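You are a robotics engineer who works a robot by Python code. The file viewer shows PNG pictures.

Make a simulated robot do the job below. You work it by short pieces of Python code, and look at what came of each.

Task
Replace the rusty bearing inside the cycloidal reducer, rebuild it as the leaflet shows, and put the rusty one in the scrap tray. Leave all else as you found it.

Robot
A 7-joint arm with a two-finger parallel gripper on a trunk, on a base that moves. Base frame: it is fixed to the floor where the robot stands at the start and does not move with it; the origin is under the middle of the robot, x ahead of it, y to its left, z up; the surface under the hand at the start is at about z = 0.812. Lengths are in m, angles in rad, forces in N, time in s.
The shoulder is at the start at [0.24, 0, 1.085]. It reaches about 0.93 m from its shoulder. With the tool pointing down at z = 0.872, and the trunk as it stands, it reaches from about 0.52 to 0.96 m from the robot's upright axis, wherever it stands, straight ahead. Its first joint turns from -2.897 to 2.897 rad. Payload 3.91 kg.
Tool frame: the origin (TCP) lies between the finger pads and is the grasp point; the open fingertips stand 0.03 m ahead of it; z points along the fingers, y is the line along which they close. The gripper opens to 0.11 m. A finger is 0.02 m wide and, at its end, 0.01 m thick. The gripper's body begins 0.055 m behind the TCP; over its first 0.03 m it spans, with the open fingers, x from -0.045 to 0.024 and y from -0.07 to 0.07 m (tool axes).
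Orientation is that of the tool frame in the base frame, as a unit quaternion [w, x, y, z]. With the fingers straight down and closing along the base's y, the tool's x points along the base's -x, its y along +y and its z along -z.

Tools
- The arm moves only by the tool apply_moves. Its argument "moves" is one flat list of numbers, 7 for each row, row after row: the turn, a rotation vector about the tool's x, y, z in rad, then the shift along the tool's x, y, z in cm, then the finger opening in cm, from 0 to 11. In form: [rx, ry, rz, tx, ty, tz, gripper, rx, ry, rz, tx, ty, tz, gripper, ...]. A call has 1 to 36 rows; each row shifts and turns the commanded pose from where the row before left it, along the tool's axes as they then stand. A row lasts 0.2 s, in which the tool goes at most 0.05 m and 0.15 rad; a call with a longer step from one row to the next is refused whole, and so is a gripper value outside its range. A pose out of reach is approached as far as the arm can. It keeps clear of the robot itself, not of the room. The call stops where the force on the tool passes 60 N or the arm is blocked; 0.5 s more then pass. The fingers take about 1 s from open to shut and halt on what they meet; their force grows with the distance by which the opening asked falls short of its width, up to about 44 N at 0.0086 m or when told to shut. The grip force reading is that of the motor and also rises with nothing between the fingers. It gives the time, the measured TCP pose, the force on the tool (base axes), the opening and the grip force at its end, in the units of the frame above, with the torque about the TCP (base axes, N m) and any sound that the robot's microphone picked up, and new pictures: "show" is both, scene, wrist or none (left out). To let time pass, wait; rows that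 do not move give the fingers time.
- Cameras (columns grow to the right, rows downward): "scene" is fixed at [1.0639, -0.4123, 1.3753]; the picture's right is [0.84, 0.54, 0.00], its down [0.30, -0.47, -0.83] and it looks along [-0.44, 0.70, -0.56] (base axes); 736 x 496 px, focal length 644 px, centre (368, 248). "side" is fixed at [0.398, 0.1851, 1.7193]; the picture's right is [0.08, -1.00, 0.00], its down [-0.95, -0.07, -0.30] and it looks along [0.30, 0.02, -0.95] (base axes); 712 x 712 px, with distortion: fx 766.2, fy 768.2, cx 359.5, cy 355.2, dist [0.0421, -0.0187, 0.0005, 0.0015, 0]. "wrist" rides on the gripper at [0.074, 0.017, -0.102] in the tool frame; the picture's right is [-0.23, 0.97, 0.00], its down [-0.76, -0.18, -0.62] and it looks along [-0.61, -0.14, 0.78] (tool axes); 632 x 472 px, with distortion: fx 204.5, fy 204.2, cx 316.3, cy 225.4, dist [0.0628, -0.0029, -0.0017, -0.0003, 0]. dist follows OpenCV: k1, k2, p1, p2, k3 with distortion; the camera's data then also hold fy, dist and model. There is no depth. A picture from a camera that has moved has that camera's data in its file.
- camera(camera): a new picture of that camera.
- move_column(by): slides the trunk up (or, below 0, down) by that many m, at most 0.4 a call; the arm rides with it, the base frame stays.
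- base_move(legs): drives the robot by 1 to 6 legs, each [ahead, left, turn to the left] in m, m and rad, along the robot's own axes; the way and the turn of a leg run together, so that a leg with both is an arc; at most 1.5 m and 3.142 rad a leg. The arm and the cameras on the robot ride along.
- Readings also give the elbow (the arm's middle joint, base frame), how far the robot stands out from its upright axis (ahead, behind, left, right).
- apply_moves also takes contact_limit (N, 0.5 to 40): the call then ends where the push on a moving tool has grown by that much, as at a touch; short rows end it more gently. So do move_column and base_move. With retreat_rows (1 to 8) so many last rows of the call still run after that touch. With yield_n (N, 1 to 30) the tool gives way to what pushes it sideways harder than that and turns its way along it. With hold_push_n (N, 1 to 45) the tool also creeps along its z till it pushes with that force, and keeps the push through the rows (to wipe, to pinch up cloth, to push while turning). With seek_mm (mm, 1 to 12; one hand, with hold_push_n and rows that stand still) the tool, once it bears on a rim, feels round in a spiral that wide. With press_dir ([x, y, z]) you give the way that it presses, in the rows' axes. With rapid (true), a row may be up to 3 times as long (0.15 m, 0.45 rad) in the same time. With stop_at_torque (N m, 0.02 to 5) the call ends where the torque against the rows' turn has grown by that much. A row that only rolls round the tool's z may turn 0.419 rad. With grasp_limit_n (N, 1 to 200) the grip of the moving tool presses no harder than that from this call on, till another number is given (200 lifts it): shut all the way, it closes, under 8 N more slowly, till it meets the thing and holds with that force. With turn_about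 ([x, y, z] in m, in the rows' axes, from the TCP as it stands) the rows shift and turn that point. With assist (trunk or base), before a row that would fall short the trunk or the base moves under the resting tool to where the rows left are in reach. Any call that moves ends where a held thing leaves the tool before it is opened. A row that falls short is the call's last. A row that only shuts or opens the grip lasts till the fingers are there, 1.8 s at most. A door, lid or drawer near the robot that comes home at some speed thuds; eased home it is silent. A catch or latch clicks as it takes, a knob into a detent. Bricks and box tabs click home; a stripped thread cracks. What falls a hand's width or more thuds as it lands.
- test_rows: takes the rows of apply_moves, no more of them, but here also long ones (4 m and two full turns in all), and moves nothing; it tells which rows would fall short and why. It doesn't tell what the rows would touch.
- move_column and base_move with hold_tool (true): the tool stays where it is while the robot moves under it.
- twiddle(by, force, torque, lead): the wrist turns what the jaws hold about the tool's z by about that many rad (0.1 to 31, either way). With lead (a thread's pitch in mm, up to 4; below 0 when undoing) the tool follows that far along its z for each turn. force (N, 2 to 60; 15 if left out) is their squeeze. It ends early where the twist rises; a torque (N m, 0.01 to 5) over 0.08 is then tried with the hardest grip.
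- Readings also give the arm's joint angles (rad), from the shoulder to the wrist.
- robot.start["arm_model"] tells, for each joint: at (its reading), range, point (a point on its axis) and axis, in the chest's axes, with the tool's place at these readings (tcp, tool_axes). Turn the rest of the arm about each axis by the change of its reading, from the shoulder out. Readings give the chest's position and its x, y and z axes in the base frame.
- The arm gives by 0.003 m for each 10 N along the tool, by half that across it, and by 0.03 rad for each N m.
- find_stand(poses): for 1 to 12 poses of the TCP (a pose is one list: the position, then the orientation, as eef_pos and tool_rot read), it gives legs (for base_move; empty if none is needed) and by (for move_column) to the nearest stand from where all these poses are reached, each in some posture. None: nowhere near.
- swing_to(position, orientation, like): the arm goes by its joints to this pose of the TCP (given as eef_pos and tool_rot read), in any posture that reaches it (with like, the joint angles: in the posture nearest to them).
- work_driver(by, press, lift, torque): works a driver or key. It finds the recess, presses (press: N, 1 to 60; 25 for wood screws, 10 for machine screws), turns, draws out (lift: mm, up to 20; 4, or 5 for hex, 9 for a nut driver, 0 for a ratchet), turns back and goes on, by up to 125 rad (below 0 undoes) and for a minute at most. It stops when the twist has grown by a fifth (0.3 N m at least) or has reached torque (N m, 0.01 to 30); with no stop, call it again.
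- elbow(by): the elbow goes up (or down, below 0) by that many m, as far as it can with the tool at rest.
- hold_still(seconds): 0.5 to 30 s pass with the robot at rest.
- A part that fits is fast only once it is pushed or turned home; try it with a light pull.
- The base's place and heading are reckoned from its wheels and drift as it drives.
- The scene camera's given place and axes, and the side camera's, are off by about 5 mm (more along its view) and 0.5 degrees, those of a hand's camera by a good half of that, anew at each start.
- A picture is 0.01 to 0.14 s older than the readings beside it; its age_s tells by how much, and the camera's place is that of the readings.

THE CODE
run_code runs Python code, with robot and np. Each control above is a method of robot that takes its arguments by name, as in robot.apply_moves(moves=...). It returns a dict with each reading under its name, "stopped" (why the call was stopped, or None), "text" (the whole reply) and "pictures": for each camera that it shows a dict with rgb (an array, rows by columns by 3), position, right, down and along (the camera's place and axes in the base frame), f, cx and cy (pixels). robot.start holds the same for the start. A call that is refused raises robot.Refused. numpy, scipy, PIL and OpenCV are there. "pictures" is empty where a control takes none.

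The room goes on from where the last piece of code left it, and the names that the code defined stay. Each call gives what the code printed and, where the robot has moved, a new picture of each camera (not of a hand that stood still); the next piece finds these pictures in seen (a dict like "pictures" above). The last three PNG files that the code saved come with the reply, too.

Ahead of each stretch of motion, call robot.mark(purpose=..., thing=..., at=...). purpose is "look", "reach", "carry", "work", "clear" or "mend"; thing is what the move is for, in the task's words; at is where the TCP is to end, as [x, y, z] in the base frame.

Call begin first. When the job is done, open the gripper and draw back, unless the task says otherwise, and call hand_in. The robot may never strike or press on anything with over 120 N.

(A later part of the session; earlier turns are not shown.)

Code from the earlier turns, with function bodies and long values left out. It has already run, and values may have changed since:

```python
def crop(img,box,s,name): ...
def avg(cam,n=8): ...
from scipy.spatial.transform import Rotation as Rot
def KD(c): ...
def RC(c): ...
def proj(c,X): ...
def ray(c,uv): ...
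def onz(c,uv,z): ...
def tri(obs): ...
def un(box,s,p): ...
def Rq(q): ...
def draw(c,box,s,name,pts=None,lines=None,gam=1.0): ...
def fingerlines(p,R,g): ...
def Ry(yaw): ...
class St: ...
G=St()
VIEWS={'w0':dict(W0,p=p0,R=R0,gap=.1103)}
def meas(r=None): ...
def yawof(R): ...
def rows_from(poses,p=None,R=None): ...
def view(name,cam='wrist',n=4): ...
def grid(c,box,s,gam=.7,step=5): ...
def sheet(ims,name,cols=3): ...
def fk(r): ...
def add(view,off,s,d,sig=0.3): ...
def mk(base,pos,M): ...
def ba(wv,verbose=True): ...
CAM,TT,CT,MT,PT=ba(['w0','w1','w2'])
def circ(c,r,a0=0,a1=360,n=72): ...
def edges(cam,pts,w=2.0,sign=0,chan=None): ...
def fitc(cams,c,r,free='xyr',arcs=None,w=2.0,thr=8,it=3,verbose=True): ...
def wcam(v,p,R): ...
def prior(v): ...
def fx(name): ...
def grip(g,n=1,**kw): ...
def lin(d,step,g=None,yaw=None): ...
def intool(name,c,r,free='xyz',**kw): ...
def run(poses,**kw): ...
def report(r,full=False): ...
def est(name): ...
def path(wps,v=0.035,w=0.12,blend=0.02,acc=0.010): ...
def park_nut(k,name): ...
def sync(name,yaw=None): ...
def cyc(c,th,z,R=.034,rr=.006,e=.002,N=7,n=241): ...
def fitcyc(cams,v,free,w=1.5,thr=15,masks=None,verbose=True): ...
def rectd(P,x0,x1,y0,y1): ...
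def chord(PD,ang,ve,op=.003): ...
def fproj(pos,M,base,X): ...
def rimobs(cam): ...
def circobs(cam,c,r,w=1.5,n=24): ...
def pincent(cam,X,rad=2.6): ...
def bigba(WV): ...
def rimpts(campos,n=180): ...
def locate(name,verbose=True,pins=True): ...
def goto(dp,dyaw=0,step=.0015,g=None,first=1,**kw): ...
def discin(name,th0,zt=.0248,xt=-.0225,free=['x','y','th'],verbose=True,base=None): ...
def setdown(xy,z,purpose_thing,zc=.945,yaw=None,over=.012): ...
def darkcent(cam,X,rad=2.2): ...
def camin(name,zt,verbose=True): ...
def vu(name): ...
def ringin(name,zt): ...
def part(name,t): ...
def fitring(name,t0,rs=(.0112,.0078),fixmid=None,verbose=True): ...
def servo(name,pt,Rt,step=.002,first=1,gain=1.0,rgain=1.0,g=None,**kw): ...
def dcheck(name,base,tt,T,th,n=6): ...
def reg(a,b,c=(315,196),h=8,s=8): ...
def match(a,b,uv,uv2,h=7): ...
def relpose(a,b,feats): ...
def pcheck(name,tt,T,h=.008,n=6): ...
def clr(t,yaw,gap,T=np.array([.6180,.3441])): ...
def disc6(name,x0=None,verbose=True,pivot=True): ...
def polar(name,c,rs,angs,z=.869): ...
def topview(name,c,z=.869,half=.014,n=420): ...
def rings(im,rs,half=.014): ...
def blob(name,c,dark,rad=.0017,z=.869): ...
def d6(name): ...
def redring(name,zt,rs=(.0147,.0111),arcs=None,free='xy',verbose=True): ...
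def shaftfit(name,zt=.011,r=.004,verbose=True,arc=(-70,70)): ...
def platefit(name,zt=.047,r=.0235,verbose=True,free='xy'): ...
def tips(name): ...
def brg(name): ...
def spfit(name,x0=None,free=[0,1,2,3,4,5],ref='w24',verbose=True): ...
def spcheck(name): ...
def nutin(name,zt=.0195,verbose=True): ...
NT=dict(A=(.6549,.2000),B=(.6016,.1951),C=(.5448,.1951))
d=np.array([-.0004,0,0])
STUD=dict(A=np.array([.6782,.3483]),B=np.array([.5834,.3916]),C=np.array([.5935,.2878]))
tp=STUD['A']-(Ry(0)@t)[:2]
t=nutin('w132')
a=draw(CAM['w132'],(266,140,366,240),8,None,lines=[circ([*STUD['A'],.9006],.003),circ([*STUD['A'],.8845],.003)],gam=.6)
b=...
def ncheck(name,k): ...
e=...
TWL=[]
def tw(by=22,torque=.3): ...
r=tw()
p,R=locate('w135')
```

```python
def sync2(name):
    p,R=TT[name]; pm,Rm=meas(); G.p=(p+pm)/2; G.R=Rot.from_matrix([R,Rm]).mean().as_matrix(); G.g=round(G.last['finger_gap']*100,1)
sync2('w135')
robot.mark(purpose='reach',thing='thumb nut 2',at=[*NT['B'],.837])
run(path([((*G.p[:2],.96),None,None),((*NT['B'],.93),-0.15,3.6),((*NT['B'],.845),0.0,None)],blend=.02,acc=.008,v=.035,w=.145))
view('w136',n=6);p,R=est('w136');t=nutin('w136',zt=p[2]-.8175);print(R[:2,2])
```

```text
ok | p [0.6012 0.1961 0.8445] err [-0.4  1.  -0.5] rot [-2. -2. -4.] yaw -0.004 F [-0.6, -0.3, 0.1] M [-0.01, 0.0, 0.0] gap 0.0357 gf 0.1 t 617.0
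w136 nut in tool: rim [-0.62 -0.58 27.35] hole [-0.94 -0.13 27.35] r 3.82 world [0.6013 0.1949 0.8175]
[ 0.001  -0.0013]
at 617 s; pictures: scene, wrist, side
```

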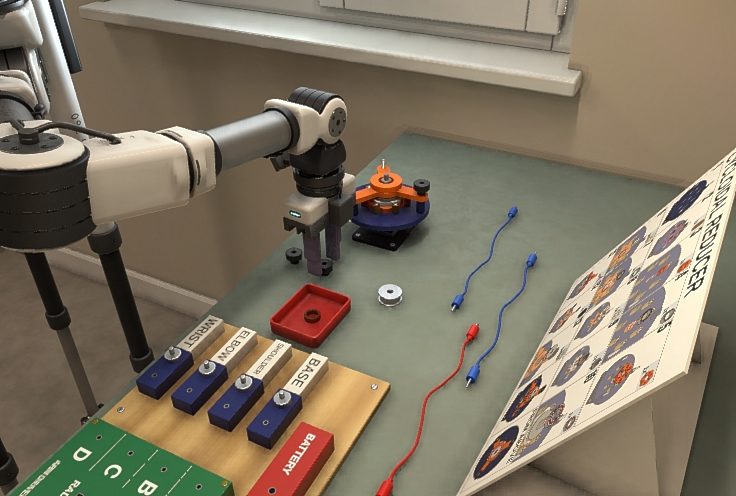

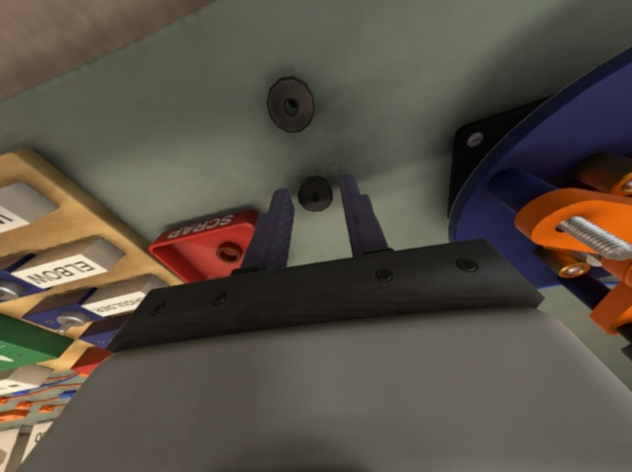

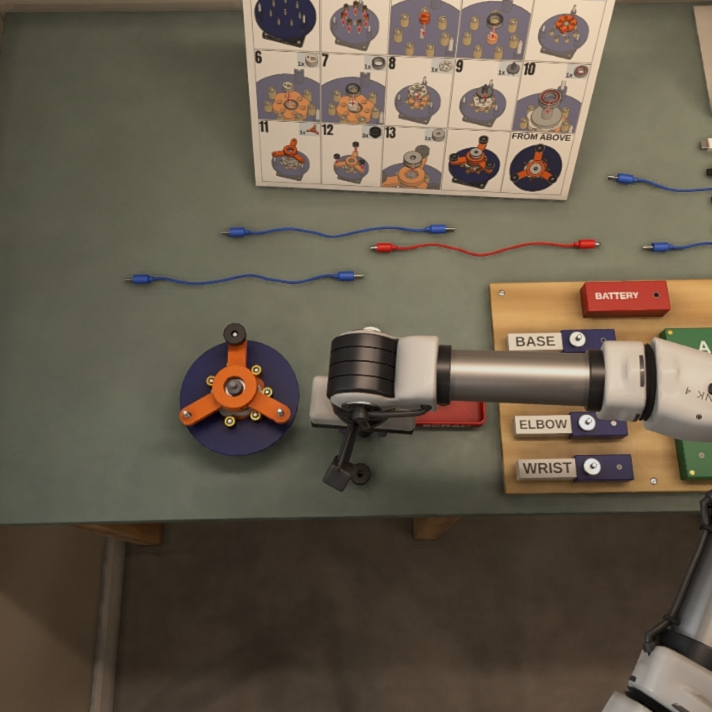

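```python
def fetchnut(k,t,names,label):
    d=(G.R@np.r_[t[:2],0])*.55
    goto([d[0],d[1],.8372-TT[names[0]][0][2]],step=.003)
    grip(0,grasp_limit_n=20)
    view(names[1],n=5);est(names[1]);t=nutin(names[1])
    tp=STUD[k]-(Ry(0)@t)[:2]
    robot.mark(purpose='carry',thing=label,at=[*tp,.927])
    run(path([((*G.p[:2],.958),None,None),((*tp,.96),None,None),((*tp,.9435),None,None)],blend=.012,acc=.008,v=.035))
    return ncheck(names[2],k)
STUD['B']=np.array([.5834,.3917]);STUD['C']=np.array([.5935,.2879])
e,zb=fetchnut('B',t,['w136','w137','w138'],'thumb nut 2')
draw(CAM['w138'],(266,140,366,240),8,'a.png',lines=[circ([*STUD['B'],.9006],.003),circ([*STUD['B'],.8845],.003)],gam=.6)
```

```text
ok | p [0.6017 0.1948 0.8366] err [-0.2  0.  -0.7] rot [-2. -2. -4.] yaw -0.004 F [0.1, 0.4, 0.6] M [0.03, 0.01, -0.02] gap 0.0357 gf 0.0 t 617.9
ok | p [0.6016 0.1949 0.837 ] err [-0.3  0.1 -0.3] rot [-2. -2. -4.] yaw -0.004 F [0.5, 0.3, -0.5] M [-0.02, -0.01, -0.01] gap 0.0248 gf 16.6 t 619.3
    ['mean force: [0.19, -0.11, 0.13]']
w137 nut in tool: rim [-0.48 -0.22 19.5 ] hole [-0.72  0.36 19.5 ] r 3.90 world [0.6019 0.1947 0.8175]
ok | p [0.5825 0.392  0.942 ] err [-0.4  0.1 -1.5] rot [-2. -2. -4.] yaw -0.004 F [-0.1, -0.4, -0.1] M [-0.02, -0.01, -0.01] gap 0.0247 gf 16.5 t 622.4
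w138 true p [0.5829 0.3918 0.9442] tip-AX mm [-35.21  49.  ] corr [ 0.1  0.2  1.3 -0.   0.   0.2] vs cmd [ 0.03 -0.12  0.69] tilt [ 2.4 -1.4] yaw -0.0028 n 105 2
   nut in tool [-0.56  0.09 19.5 ] need [-0.2  -0.12] bottom 0.9057
at 622 s; pictures: scene, wrist, side, a.png
```

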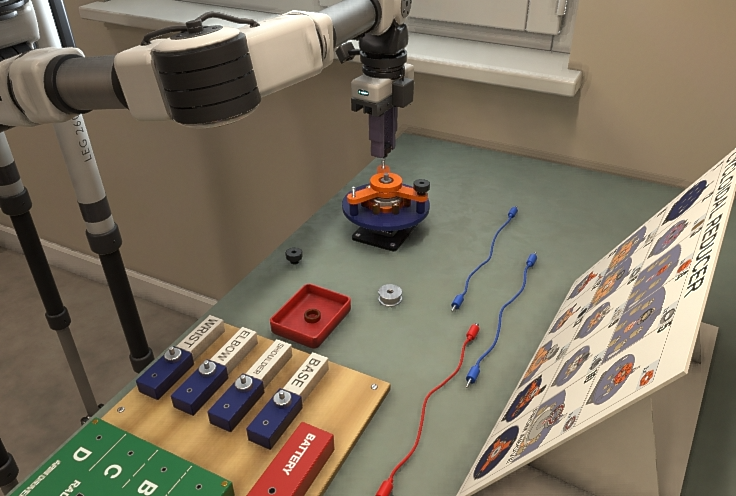

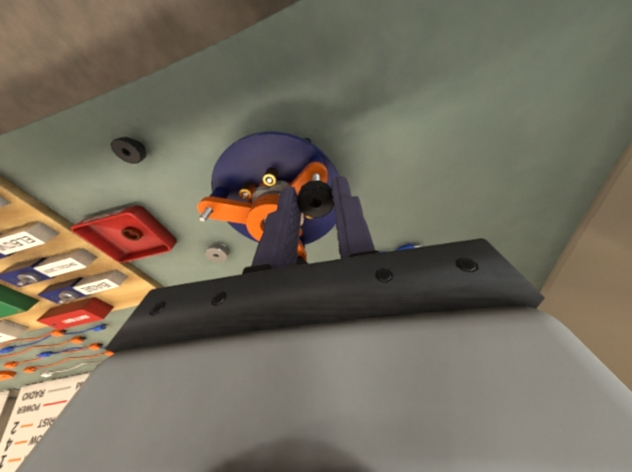

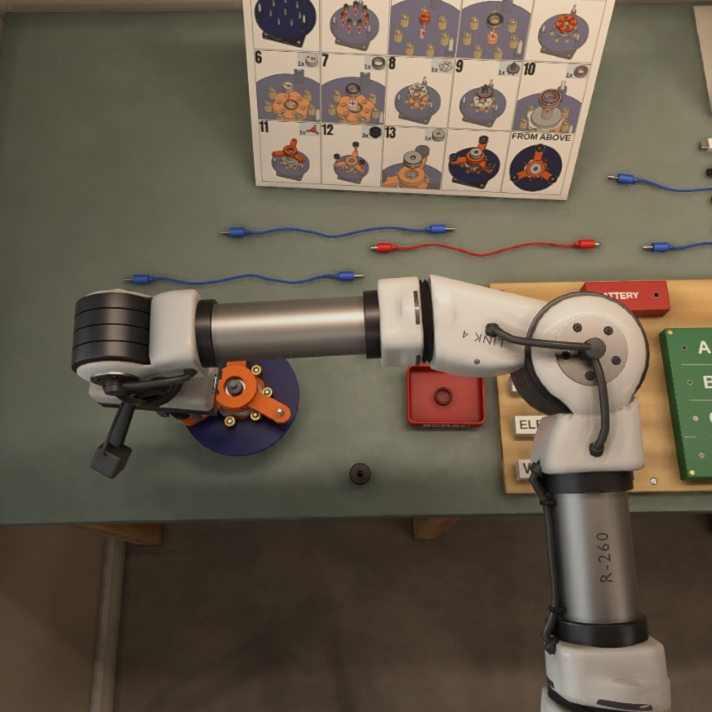

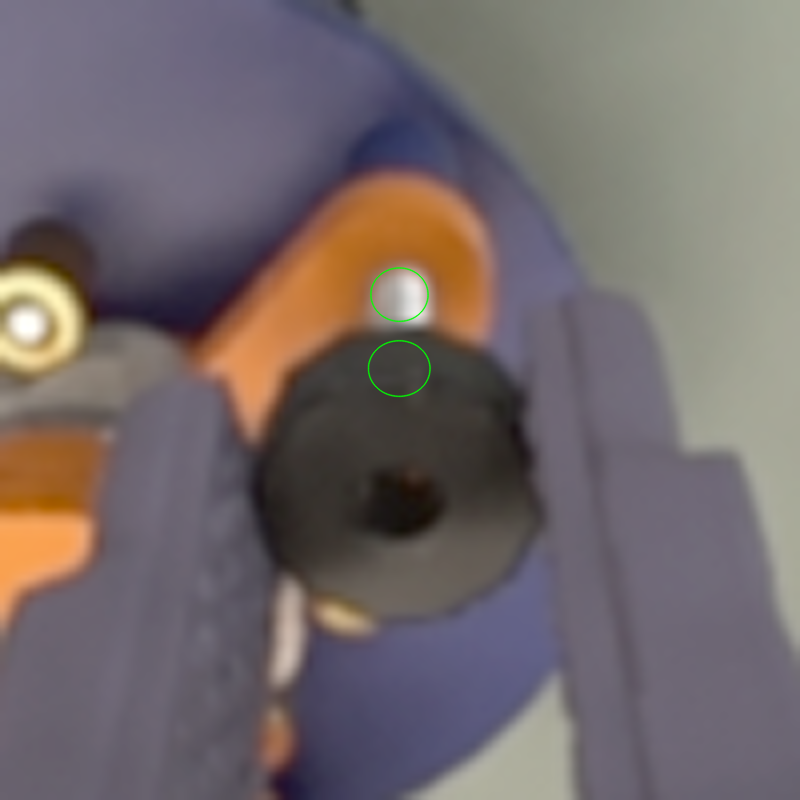

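```python
def slideon(k,zb,name):
    ps=lin([0,0,.9015-zb],.002); z0=ps[-1][0]
    ps+=[(z0-[0,0,.0008*(i+1)],G.R.copy(),0) for i in range(4)]; z0=ps[-1][0]
    ps+=[(z0-[0,0,.0013*(i+1)],G.R.copy(),0) for i in range(11)]
    run(ps,contact_limit=2.3)
    return ncheck(name,k)
e,zb=slideon('B',zb,'w139')
if .8865<zb<.8887:
    robot.mark(purpose='work',thing='thumb nut 2',at=[*G.p[:2],.9233])
    r=tw()
    view('w140',n=5);p,R=locate('w140');nutin('w140')
```

```text
STOP | p [0.5825 0.3909 0.927 ] err [-0.4 -1.  -0. ] rot [-2. -2. -4.] yaw -0.004 F [0.8, 0.5, 0.6] M [0.03, 0.03, -0.03] gap 0.0247 gf 16.6 t 626.1
    ["stopped in row 16: the force on the tool changed by as much as was asked; the commanded pose now lies on the row's line, as far along as the tool got"]
w139 true p [0.5827 0.3918 0.9261] tip-AX mm [-35.47  49.  ] corr [ 0.3  0.1 -0.4  0.4 -0.  -0. ] vs cmd [-0.22 -0.15 -0.89] tilt [ 2.1 -0.6] yaw -0.0030 n 93 4
   nut in tool [-0.48  0.13 19.5 ] need [ 0.14 -0.17] bottom 0.8876
[0.5827, 0.3914, 0.9242] yaw -2.702 0.0395 [0.1, -0.7, -0.2] [-0.05, 0.02, 0.03] 693.0 the twist at the wrist rose to the torque asked for
['fingers rolled: 19.024', 'strokes: 8', 'stopped: the twist at the wrist rose to the torque asked for']
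w140 true p [0.5827 0.3916 0.9242] tip-AX mm [-35.78  48.56] corr [-0.1  0.5 -0.   0.6 -0.   0.5] vs cmd [-0.24 -0.33 -2.79] tilt [-7.4 -8.9] yaw -2.7003 n 115 3
w140 nut in tool: rim [ 1.94  0.07 19.48] hole [ 1.45 -0.22 19.48] r 3.63 world [0.5843 0.3922 0.9047]
at 693 s; pictures: scene, wrist, side
```

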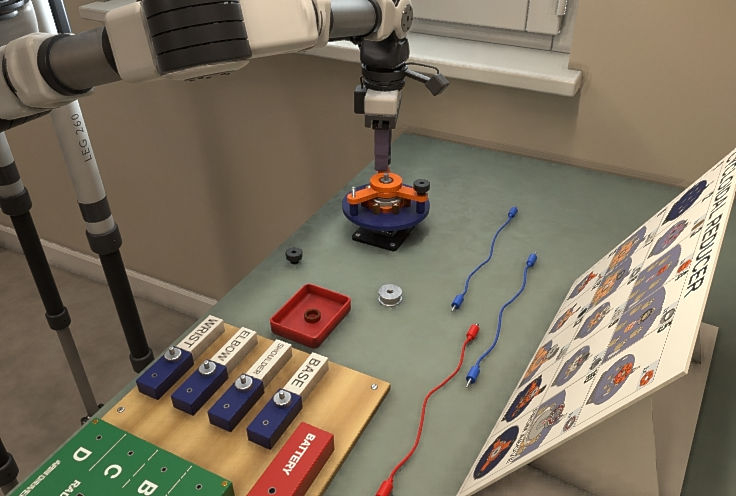

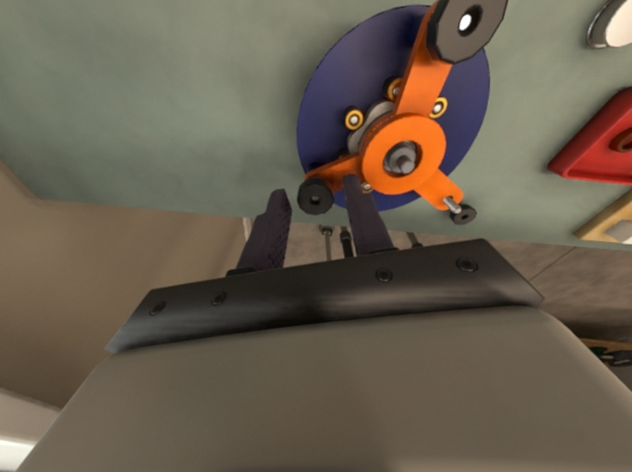

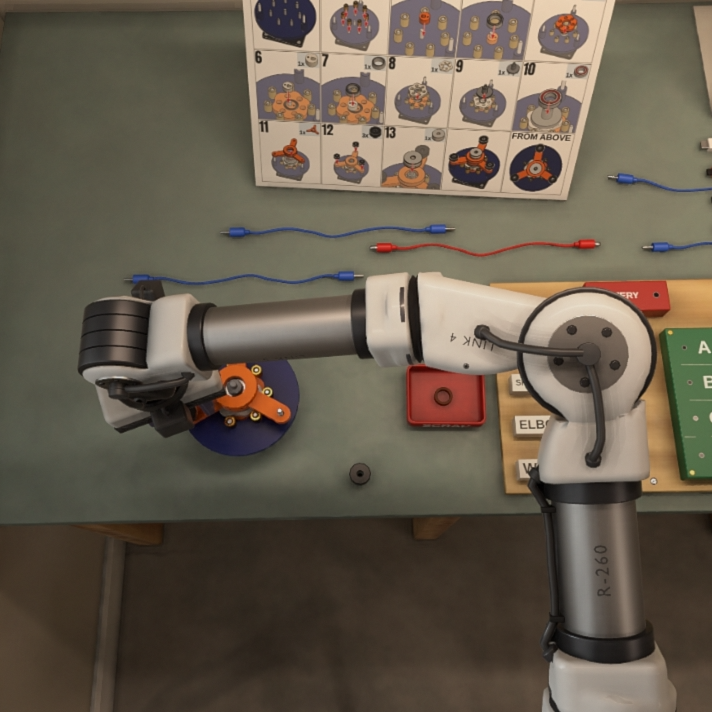

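```python
sync2('w140')
robot.mark(purpose='reach',thing='thumb nut 3',at=[*NT['C'],.837])
run(path([((*G.p[:2],.962),None,None),((*NT['C'],.94),-0.15,3.6),((*NT['C'],.845),0.0,None)],blend=.02,acc=.008,v=.035,w=.145))
view('w141',n=6);p,R=est('w141');t=nutin('w141',zt=p[2]-.8175);print(R[:2,2])
if np.linalg.norm(t[:2])<.002:
    e,zb=fetchnut('C',t,['w141','w142','w143'],'thumb nut 3')
    draw(CAM['w143'],(266,140,366,240),8,'a.png',lines=[circ([*STUD['C'],.9006],.003),circ([*STUD['C'],.8845],.003)],gam=.6)
```

```text
ok | p [0.544  0.1941 0.8457] err [-0.8 -1.   0.7] rot [-2.  0. -6.] yaw -0.006 F [-0.5, -0.7, 0.3] M [0.02, 0.03, -0.01] gap 0.0355 gf 0.0 t 698.6
w141 nut in tool: rim [ 0.61  0.37 28.3 ] hole [ 0.74  0.41 28.3 ] r 4.23 world [0.5444 0.1949 0.8175]
[-0.0001 -0.0011]
ok | p [0.5455 0.1938 0.8365] err [ 1.  -1.5  0.1] rot [0. 2. 4.] yaw 0.004 F [0.7, -0.9, 0.2] M [-0.03, 0.04, 0.01] gap 0.0355 gf 0.1 t 699.6
ok | p [0.5456 0.1937 0.8369] err [ 1.1 -1.6  0.5] rot [0. 0. 4.] yaw 0.004 F [0.4, 0.3, -1.0] M [0.0, 0.02, 0.01] gap 0.0249 gf 16.9 t 701.1
    ['mean force: [0.13, 0.2, 0.0]']
w142 nut in tool: rim [-0.03 -0.28 19.5 ] hole [-0.79 -0.56 19.5 ] r 3.42 world [0.5454 0.1941 0.8174]
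ok | p [0.5936 0.2883 0.9436] err [0.1 0.1 0.1] rot [0. 0. 4.] yaw 0.004 F [-0.1, 0.3, -0.1] M [0.01, -0.02, -0.01] gap 0.0249 gf 17.4 t 703.8
w143 true p [0.5932 0.288  0.9441] tip-AX mm [-25.   -54.74] corr [ 0.1 -0.8  0.3 -0.1 -0.  -0.1] vs cmd [-0.24 -0.17  0.64] tilt [ 0.2 -0.4] yaw 0.0045 n 107 2
   nut in tool [-0.06 -0.11 19.5 ] need [0.21 0.01] bottom 0.9056
at 704 s; pictures: scene, wrist, side, a.png
```

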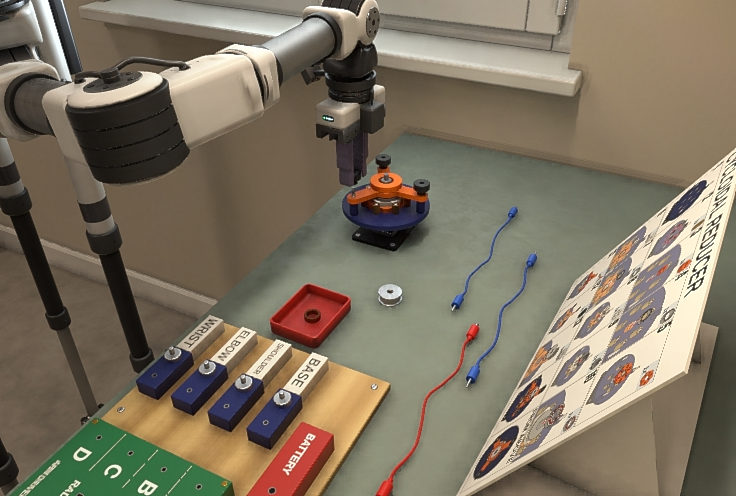

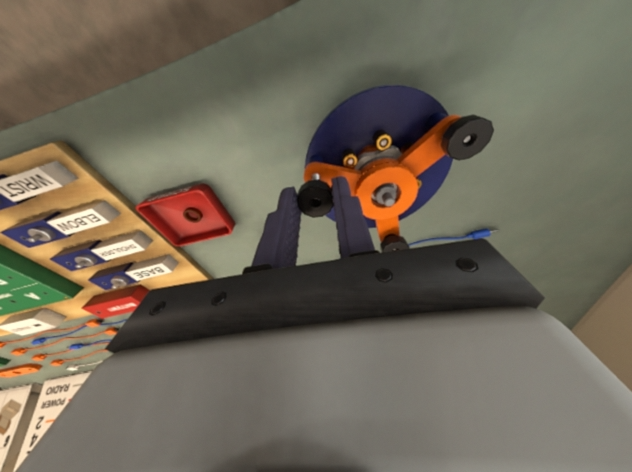

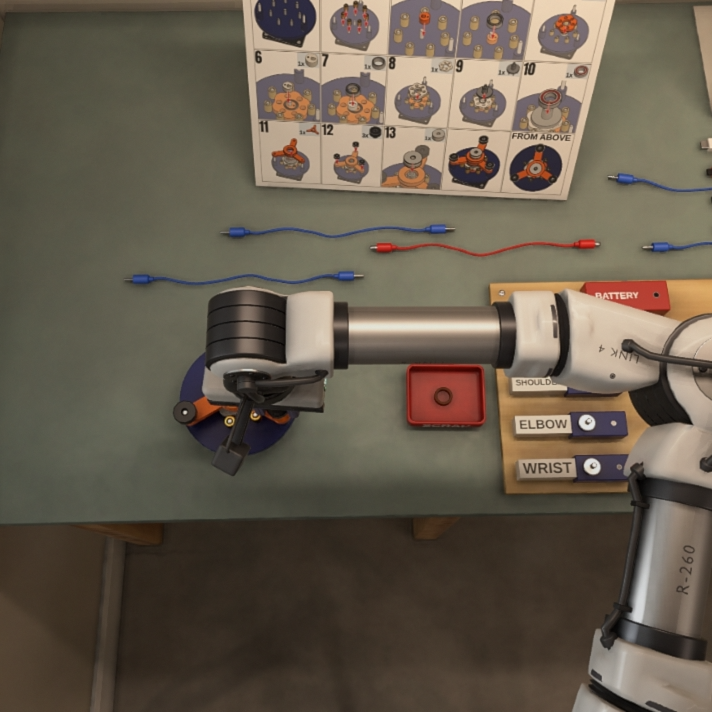

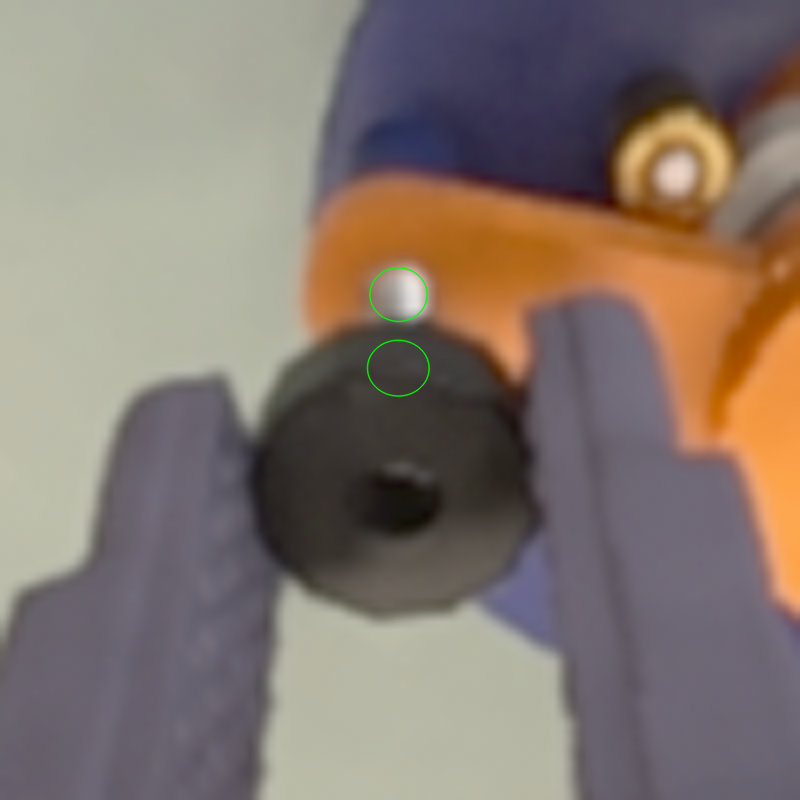

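```python
e,zb=slideon('C',zb,'w144')
if .8865<zb<.8887:
    robot.mark(purpose='work',thing='thumb nut 3',at=[*G.p[:2],.9233])
    r=tw()
    view('w145',n=5);p,R=locate('w145');nutin('w145',zt=p[2]-.9033)
ims=[]
for n in ['w3','w4','w5','w6','w7']:
    v=VIEWS[n]; print(n,v['p'],'yaw %.4f'%yawof(v['R']),v['gap'], TT.get(n,(None,))[0])
    ims.append(draw(v,(256,140,376,250),5,None))
sheet(ims,'a.png',3)
```

```text
STOP | p [0.5942 0.2874 0.9258] err [ 0.7 -0.8 -0. ] rot [0. 0. 4.] yaw 0.004 F [0.2, 0.4, 0.8] M [-0.01, 0.0, 0.02] gap 0.0249 gf 16.9 t 707.8
    ["stopped in row 17: the force on the tool changed by as much as was asked; the commanded pose now lies on the row's line, as far along as the tool got"]
w144 true p [0.5937 0.2878 0.9253] tip-AX mm [-24.57 -54.94] corr [-0.5  0.1  0.  -0.1  0.5  0.2] vs cmd [ 0.2  -0.41 -0.52] tilt [-0.4  1.1] yaw 0.0043 n 108 2
   nut in tool [ 0.11 -0.16 19.5 ] need [-0.05  0.24] bottom 0.8868
[0.5937, 0.2886, 0.9239] yaw -2.675 0.039 [-0.3, 0.2, -0.7] [0.0, -0.03, 0.0] 782.4 the twist at the wrist rose to the torque asked for
['fingers rolled: 19.024', 'strokes: 9', 'stopped: the twist at the wrist rose to the torque asked for']
w145 true p [0.5937 0.2885 0.9241] tip-AX mm [-24.85 -54.47] corr [-0.3 -0.   0.4  0.  -0.7 -0.7] vs cmd [ 0.22  0.32 -1.71] tilt [-10.2  -7.5] yaw -2.6757 n 109 3
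w145 nut in tool: rim [-0.27 -0.12 20.81] hole [-0.9  -0.13 20.82] r 3.86 world [0.5932 0.2883 0.9033]
w3 [0.6179 0.3422 0.9249] yaw 0.0040 0.0459 [0.6176 0.3422 0.926 ]
w4 [0.6178 0.3422 0.9249] yaw 0.0040 0.0328 [0.6176 0.3424 0.9259]
w5 [0.6189 0.3415 0.9494] yaw 0.0040 0.0331 [0.6178 0.3415 0.9484]
w6 [0.7146 0.1938 0.8292] yaw 0.0040 0.0331 [0.7144 0.1939 0.8299]
w7 [0.7146 0.1938 0.8292] yaw 0.0040 0.0439 [0.7144 0.1939 0.8299]
at 782 s; pictures: scene, wrist, side, a.png
```

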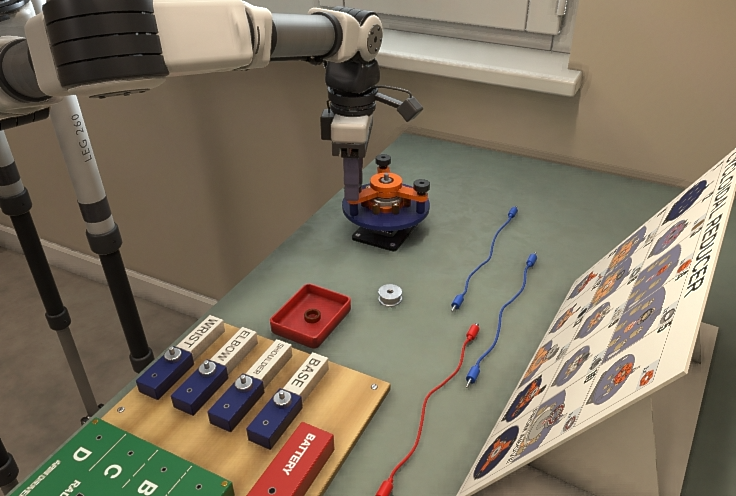

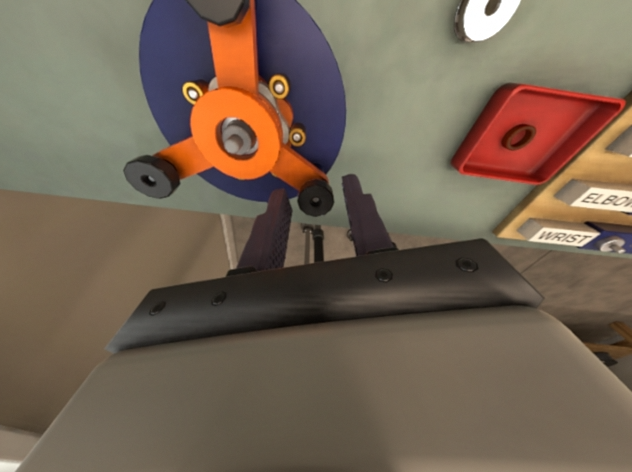

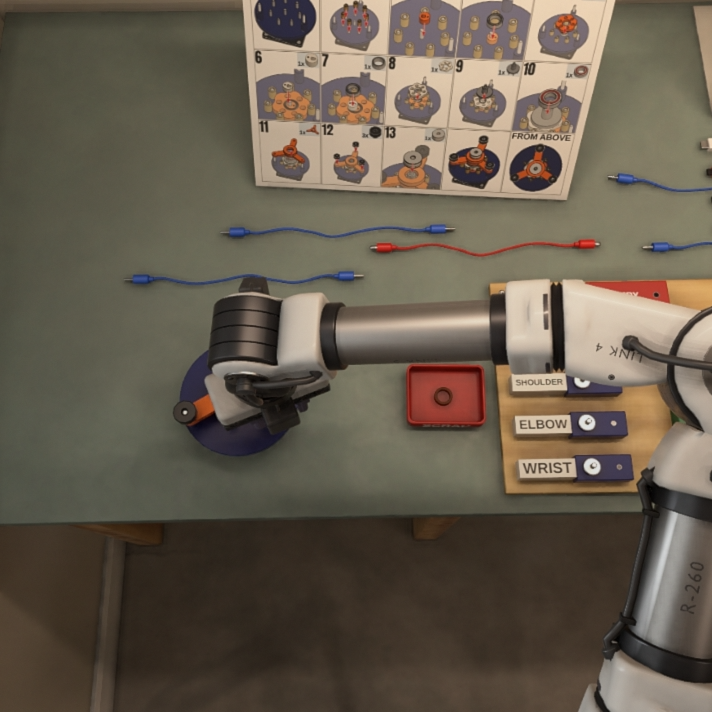

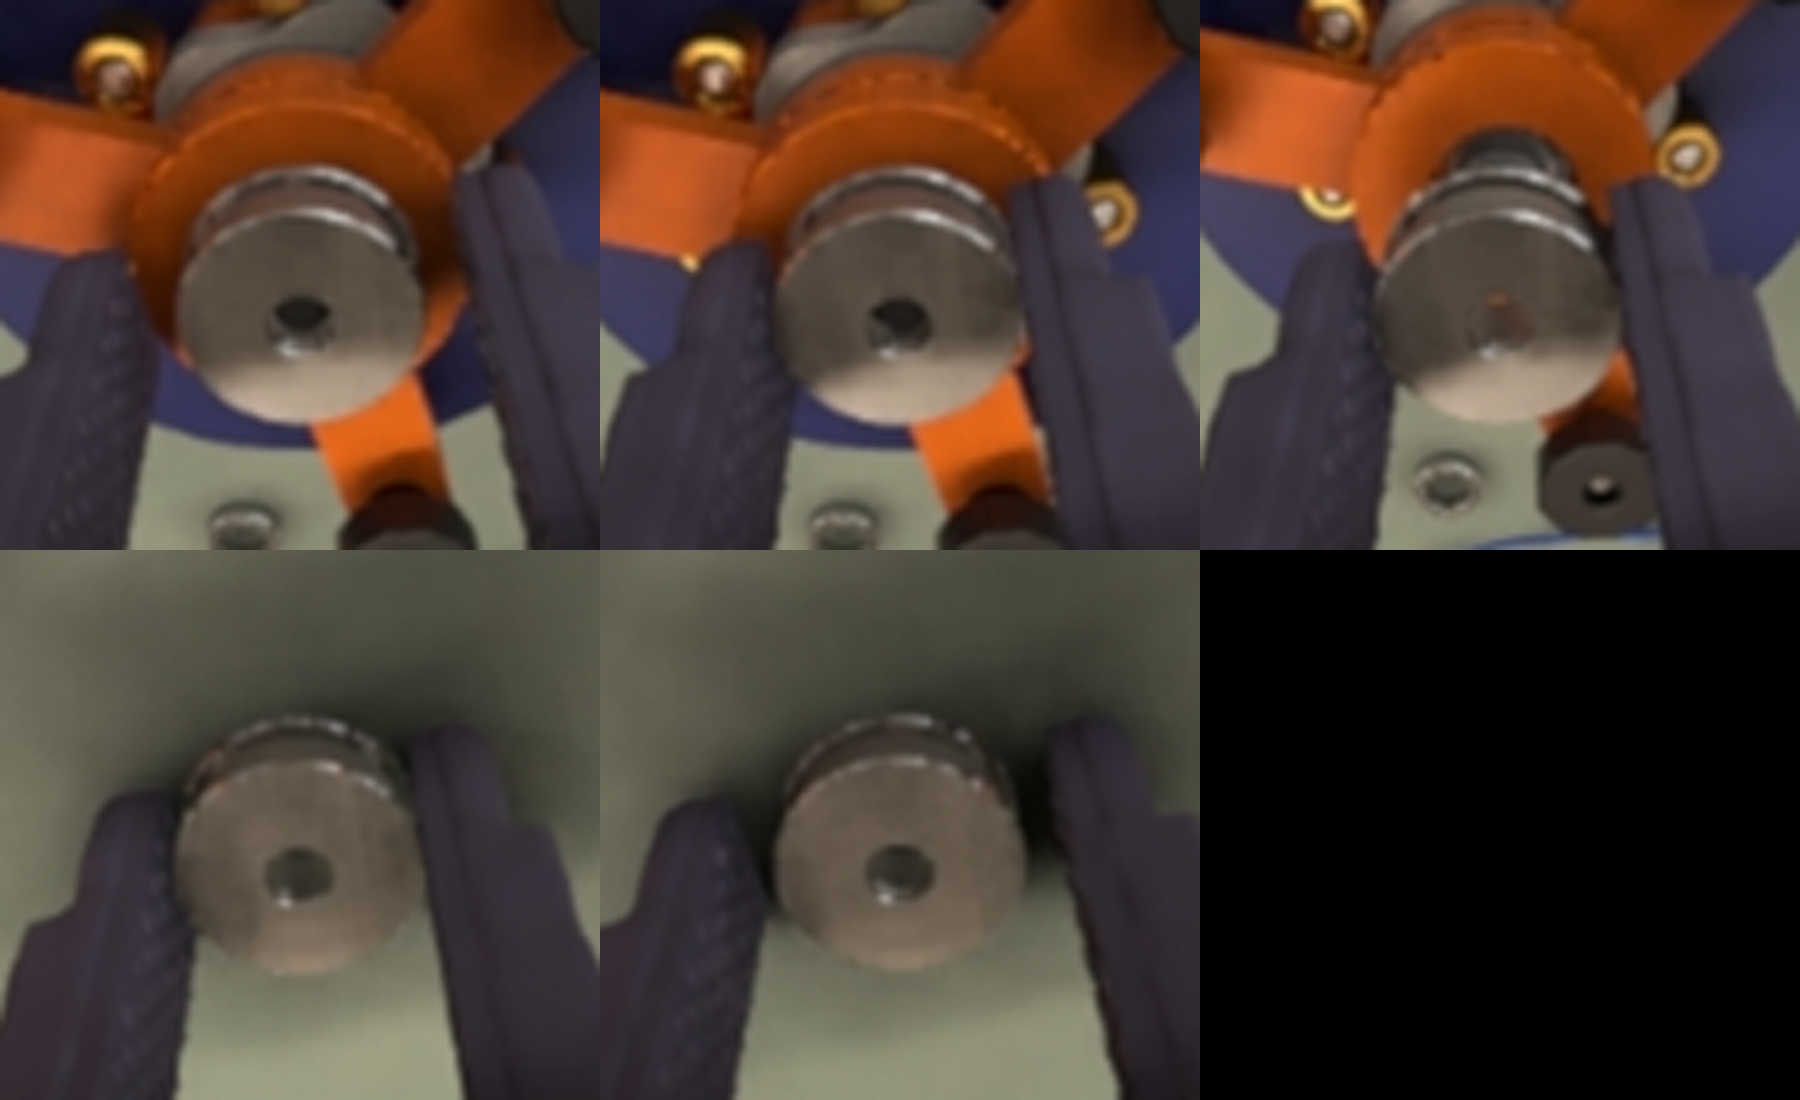

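```python
ims=[]
for n in ['w145','w140','w143','w134','w9','w14','w17','w129']:
    cam=CAM[n]; uv=proj(cam,[.6184,.3425,.90])[0].astype(int)
    ims.append(draw(cam,(uv[0]-22,uv[1]-22,uv[0]+22,uv[1]+22),10,None,lines=[circ([.6184,.3425,.9047],.004),circ([.6184,.3425,.8946],.0075),circ([.6184,.3425,.8947],.012)],gam=.8))
    c,r=fitc([cam],[.6184,.3425,.8947],.012,'xy',verbose=False); print(n,'hub hole',((c[:2]-[.6184,.3425])*1000).round(2))
sheet(ims,'a.png',4)
view('c145','scene',8);view('s145','side',8)
sheet([draw(fx('c145'),(370,278,410,312),18,None),draw(fx('s145'),(350,320,390,360),15,None)],'b.png',2)
fitc([fx('s145'),fx('c145')],[.7144,.194,.813],.017,'xyzr',arcs=[[(-90,90)],[(30,210)]])
```

```text
w145 hub hole [0.09 0.08]
w140 hub hole [ 0.25 -0.  ]
w143 hub hole [ 0.33 -0.22]
w134 hub hole [ 0.23 -0.35]
w9 hub hole [-0.36 -0.16]
w14 hub hole [0.02 0.18]
w17 hub hole [-0.11  0.11]
w129 hub hole [ 0.28 -0.06]
circle [0.7145 0.1956 0.8133] r 0.01645 med px 0.09 n 39
at 782 s; pictures: a.png, b.png
```

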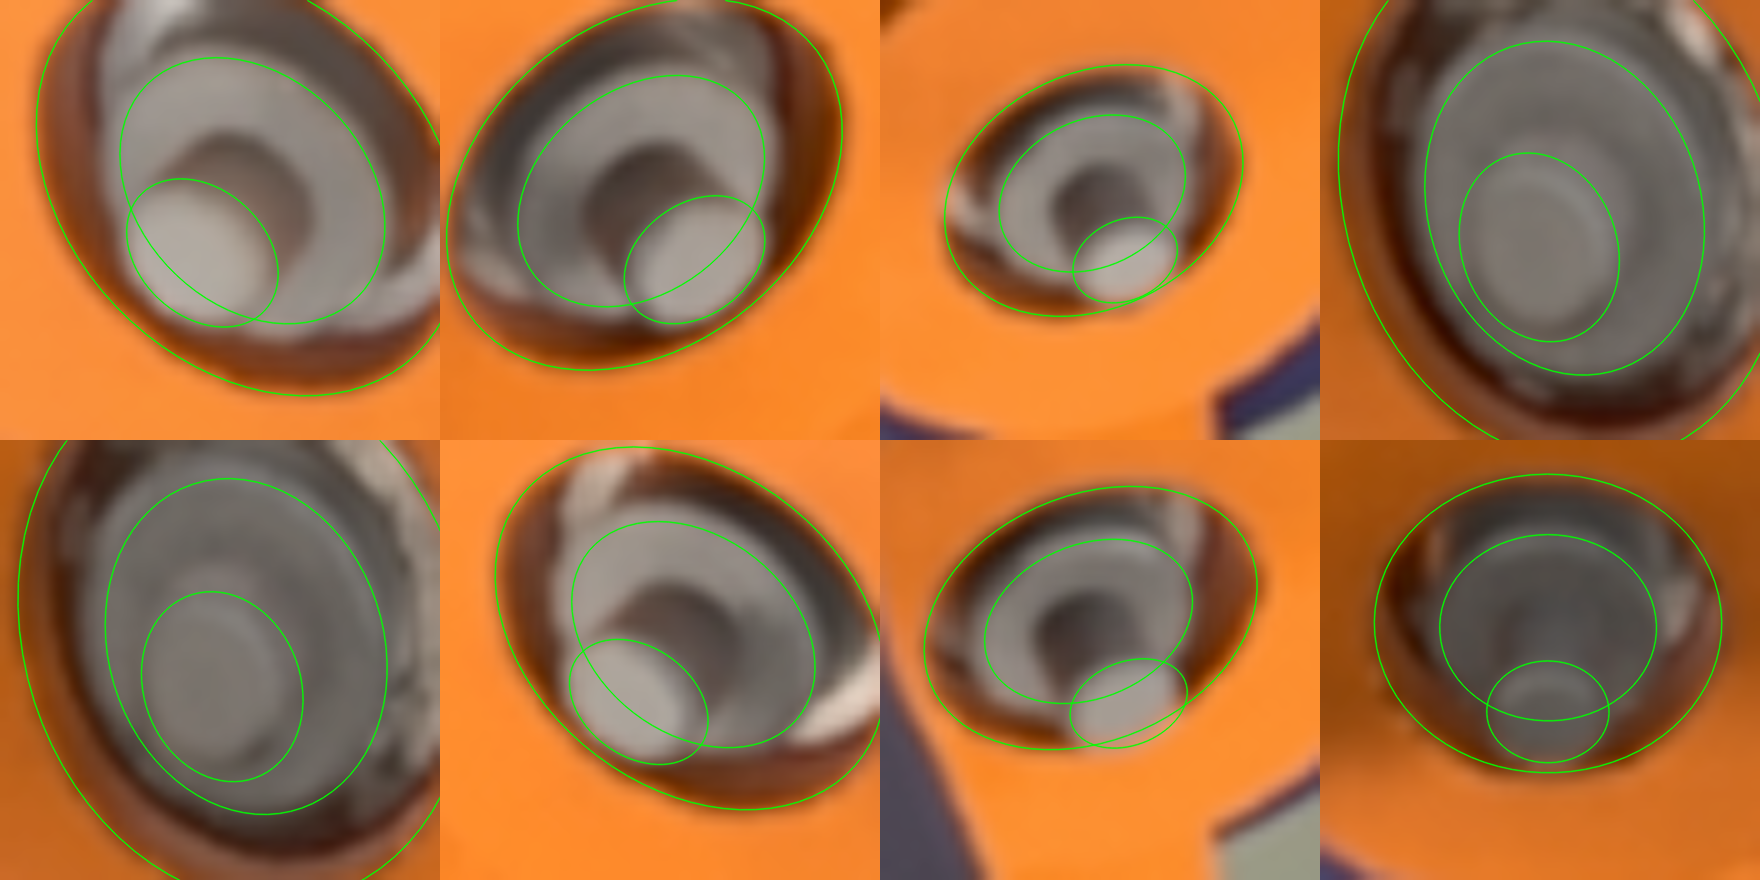

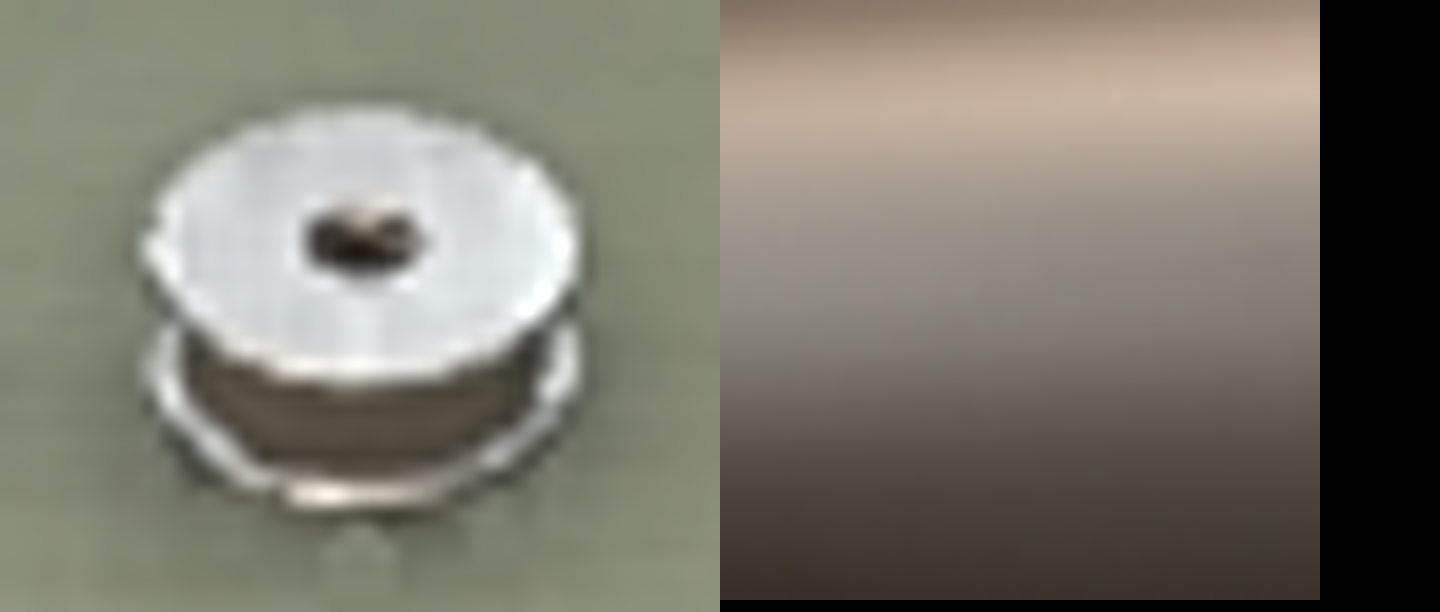

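```python
def pulin(name,zt=.0167,verbose=True,free='xy'):
    p,R=TT[name]; yw=np.degrees(yawof(R))
    c,r=fitc([CAM[name]],p+R@[0,0,zt],.0170,free,arcs=[[(yw-60,yw+60)]],w=2.5,thr=6,verbose=False); t=R.T@(c-p)
    c2,r2=fitc([CAM[name]],c,.0045,'xyr',w=1.5,thr=6,verbose=False); t2=R.T@(c2-p)
    if verbose: print(name,'pulley in tool: rim',(t*1000).round(2),'r %.2f'%(r*1000),'hole',(t2*1000).round(2),'r %.2f'%(r2*1000),'world',c.round(4))
    return t
for n in ['w3','w4','w5','w6','w7']: pulin(n)
sync2('w145')
PU=(.7144,.1940)
robot.mark(purpose='reach',thing='pulley',at=[*PU,.8303])
run(path([((*G.p[:2],.962),None,None),((*PU,.94),-0.15,4.4),((*PU,.842),0.0,None)],blend=.02,acc=.008,v=.035,w=.145))
view('w146',n=6);p,R=est('w146');t=pulin('w146',zt=p[2]-.8132);print(R[:2,2])
```

```text
w3 pulley in tool: rim [-0.4   0.09 16.7 ] r 17.00 hole [-0.71 -0.07 16.7 ] r 4.82 world [0.6181 0.3424 0.9093]
w4 pulley in tool: rim [-0.55 -0.24 16.7 ] r 17.00 hole [-0.64 -0.23 16.7 ] r 4.50 world [0.6182 0.3422 0.9092]
w5 pulley in tool: rim [-0.4   0.08 16.7 ] r 17.00 hole [-0.99  0.54 16.71] r 4.08 world [0.6183 0.3416 0.9317]
w6 pulley in tool: rim [-0.35 -0.17 16.7 ] r 17.00 hole [-0.7  -0.03 16.7 ] r 4.63 world [0.7148 0.1938 0.8132]
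w7 pulley in tool: rim [ 0.51  0.08 16.7 ] r 17.00 hole [-0.21  0.11 16.7 ] r 4.65 world [0.714  0.194  0.8132]
ok | p [0.7157 0.1946 0.8419] err [ 1.3  0.6 -0.1] rot [-2.  4. -6.] yaw -0.006 F [0.3, 0.5, 0.2] M [0.03, 0.0, 0.0] gap 0.0441 gf 0.1 t 788.0
w146 pulley in tool: rim [ 0.38  0.41 28.99] r 17.00 hole [-0.16  0.15 28.99] r 4.67 world [0.7148 0.195  0.8132]
[-0.0048 -0.0007]
at 788 s; pictures: scene, wrist, side
```

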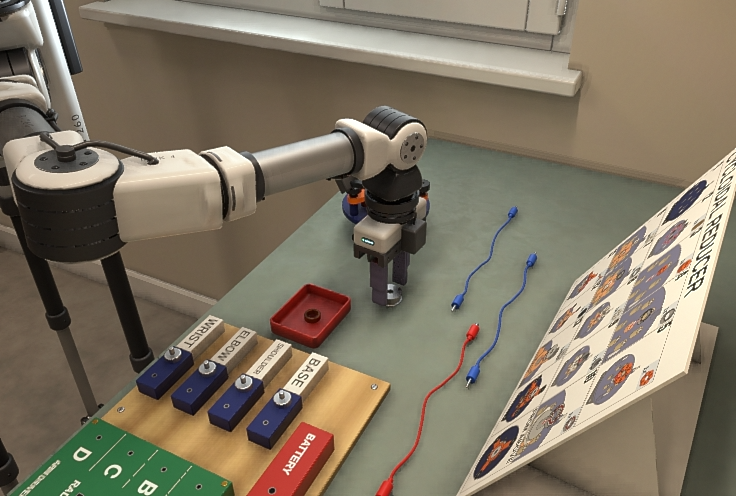

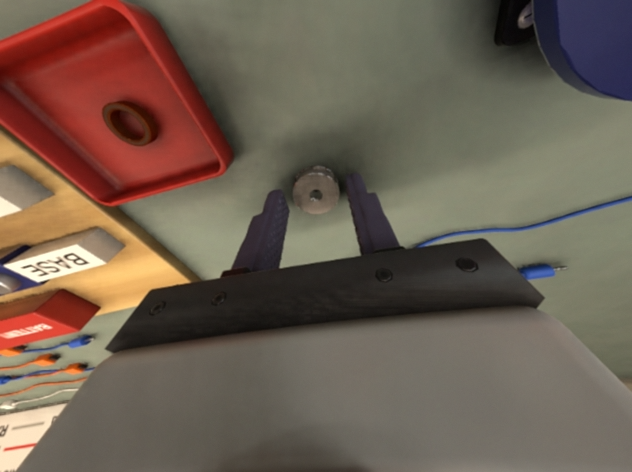

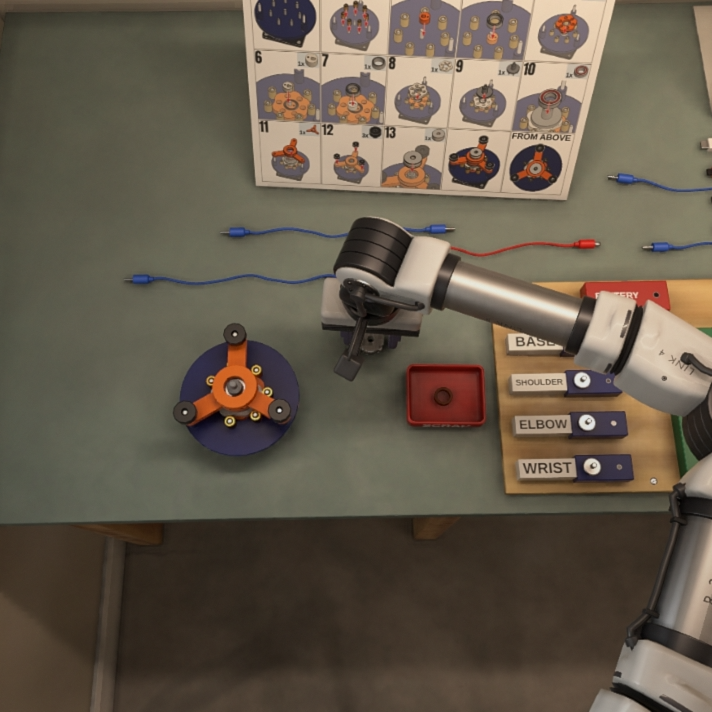

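```python
goto([0,.0002,.8299-TT['w146'][0][2]],step=.0025,contact_limit=2.5)
view('w147',n=5);est('w147');t=pulin('w147',zt=.0178);print(TT['w147'][0])
grip(0,grasp_limit_n=40)
view('w148',n=6);est('w148');t=pulin('w148',zt=.0178);view('c148','scene',6)
sheet([draw(VIEWS[n],(256,140,376,250),5,None) for n in ['w6','w7','w147','w148']],'a.png',2)
```

```text
STOP | p [0.7147 0.1944 0.8299] err [ 0.3  0.2 -0.1] rot [-2.  4.  4.] yaw 0.004 F [0.1, -0.1, 0.5] M [0.02, -0.01, -0.01] gap 0.0441 gf 0.1 t 789.8
    ["stopped in row 5: the force on the tool changed by as much as was asked; the commanded pose now lies on the row's line, as far along as the tool got"]
w147 pulley in tool: rim [-0.32  0.9  17.8 ] r 17.00 hole [-0.71  0.45 17.8 ] r 4.60 world [0.7153 0.1951 0.8122]
[0.7151 0.1943 0.83  ]
ok | p [0.7147 0.1945 0.8299] err [ 0.3  0.3 -0.1] rot [-2.  4.  4.] yaw 0.004 F [-0.1, 0.4, -0.5] M [0.03, -0.01, 0.0] gap 0.0328 gf 44.0 t 790.8
    ['mean force: [0.08, 0.12, 0.19]']
w148 pulley in tool: rim [-0.38 -0.33 17.8 ] r 17.00 hole [-0.82 -0.3  17.8 ] r 4.70 world [0.7154 0.194  0.8122]
at 791 s; pictures: scene, wrist, side, a.png
```

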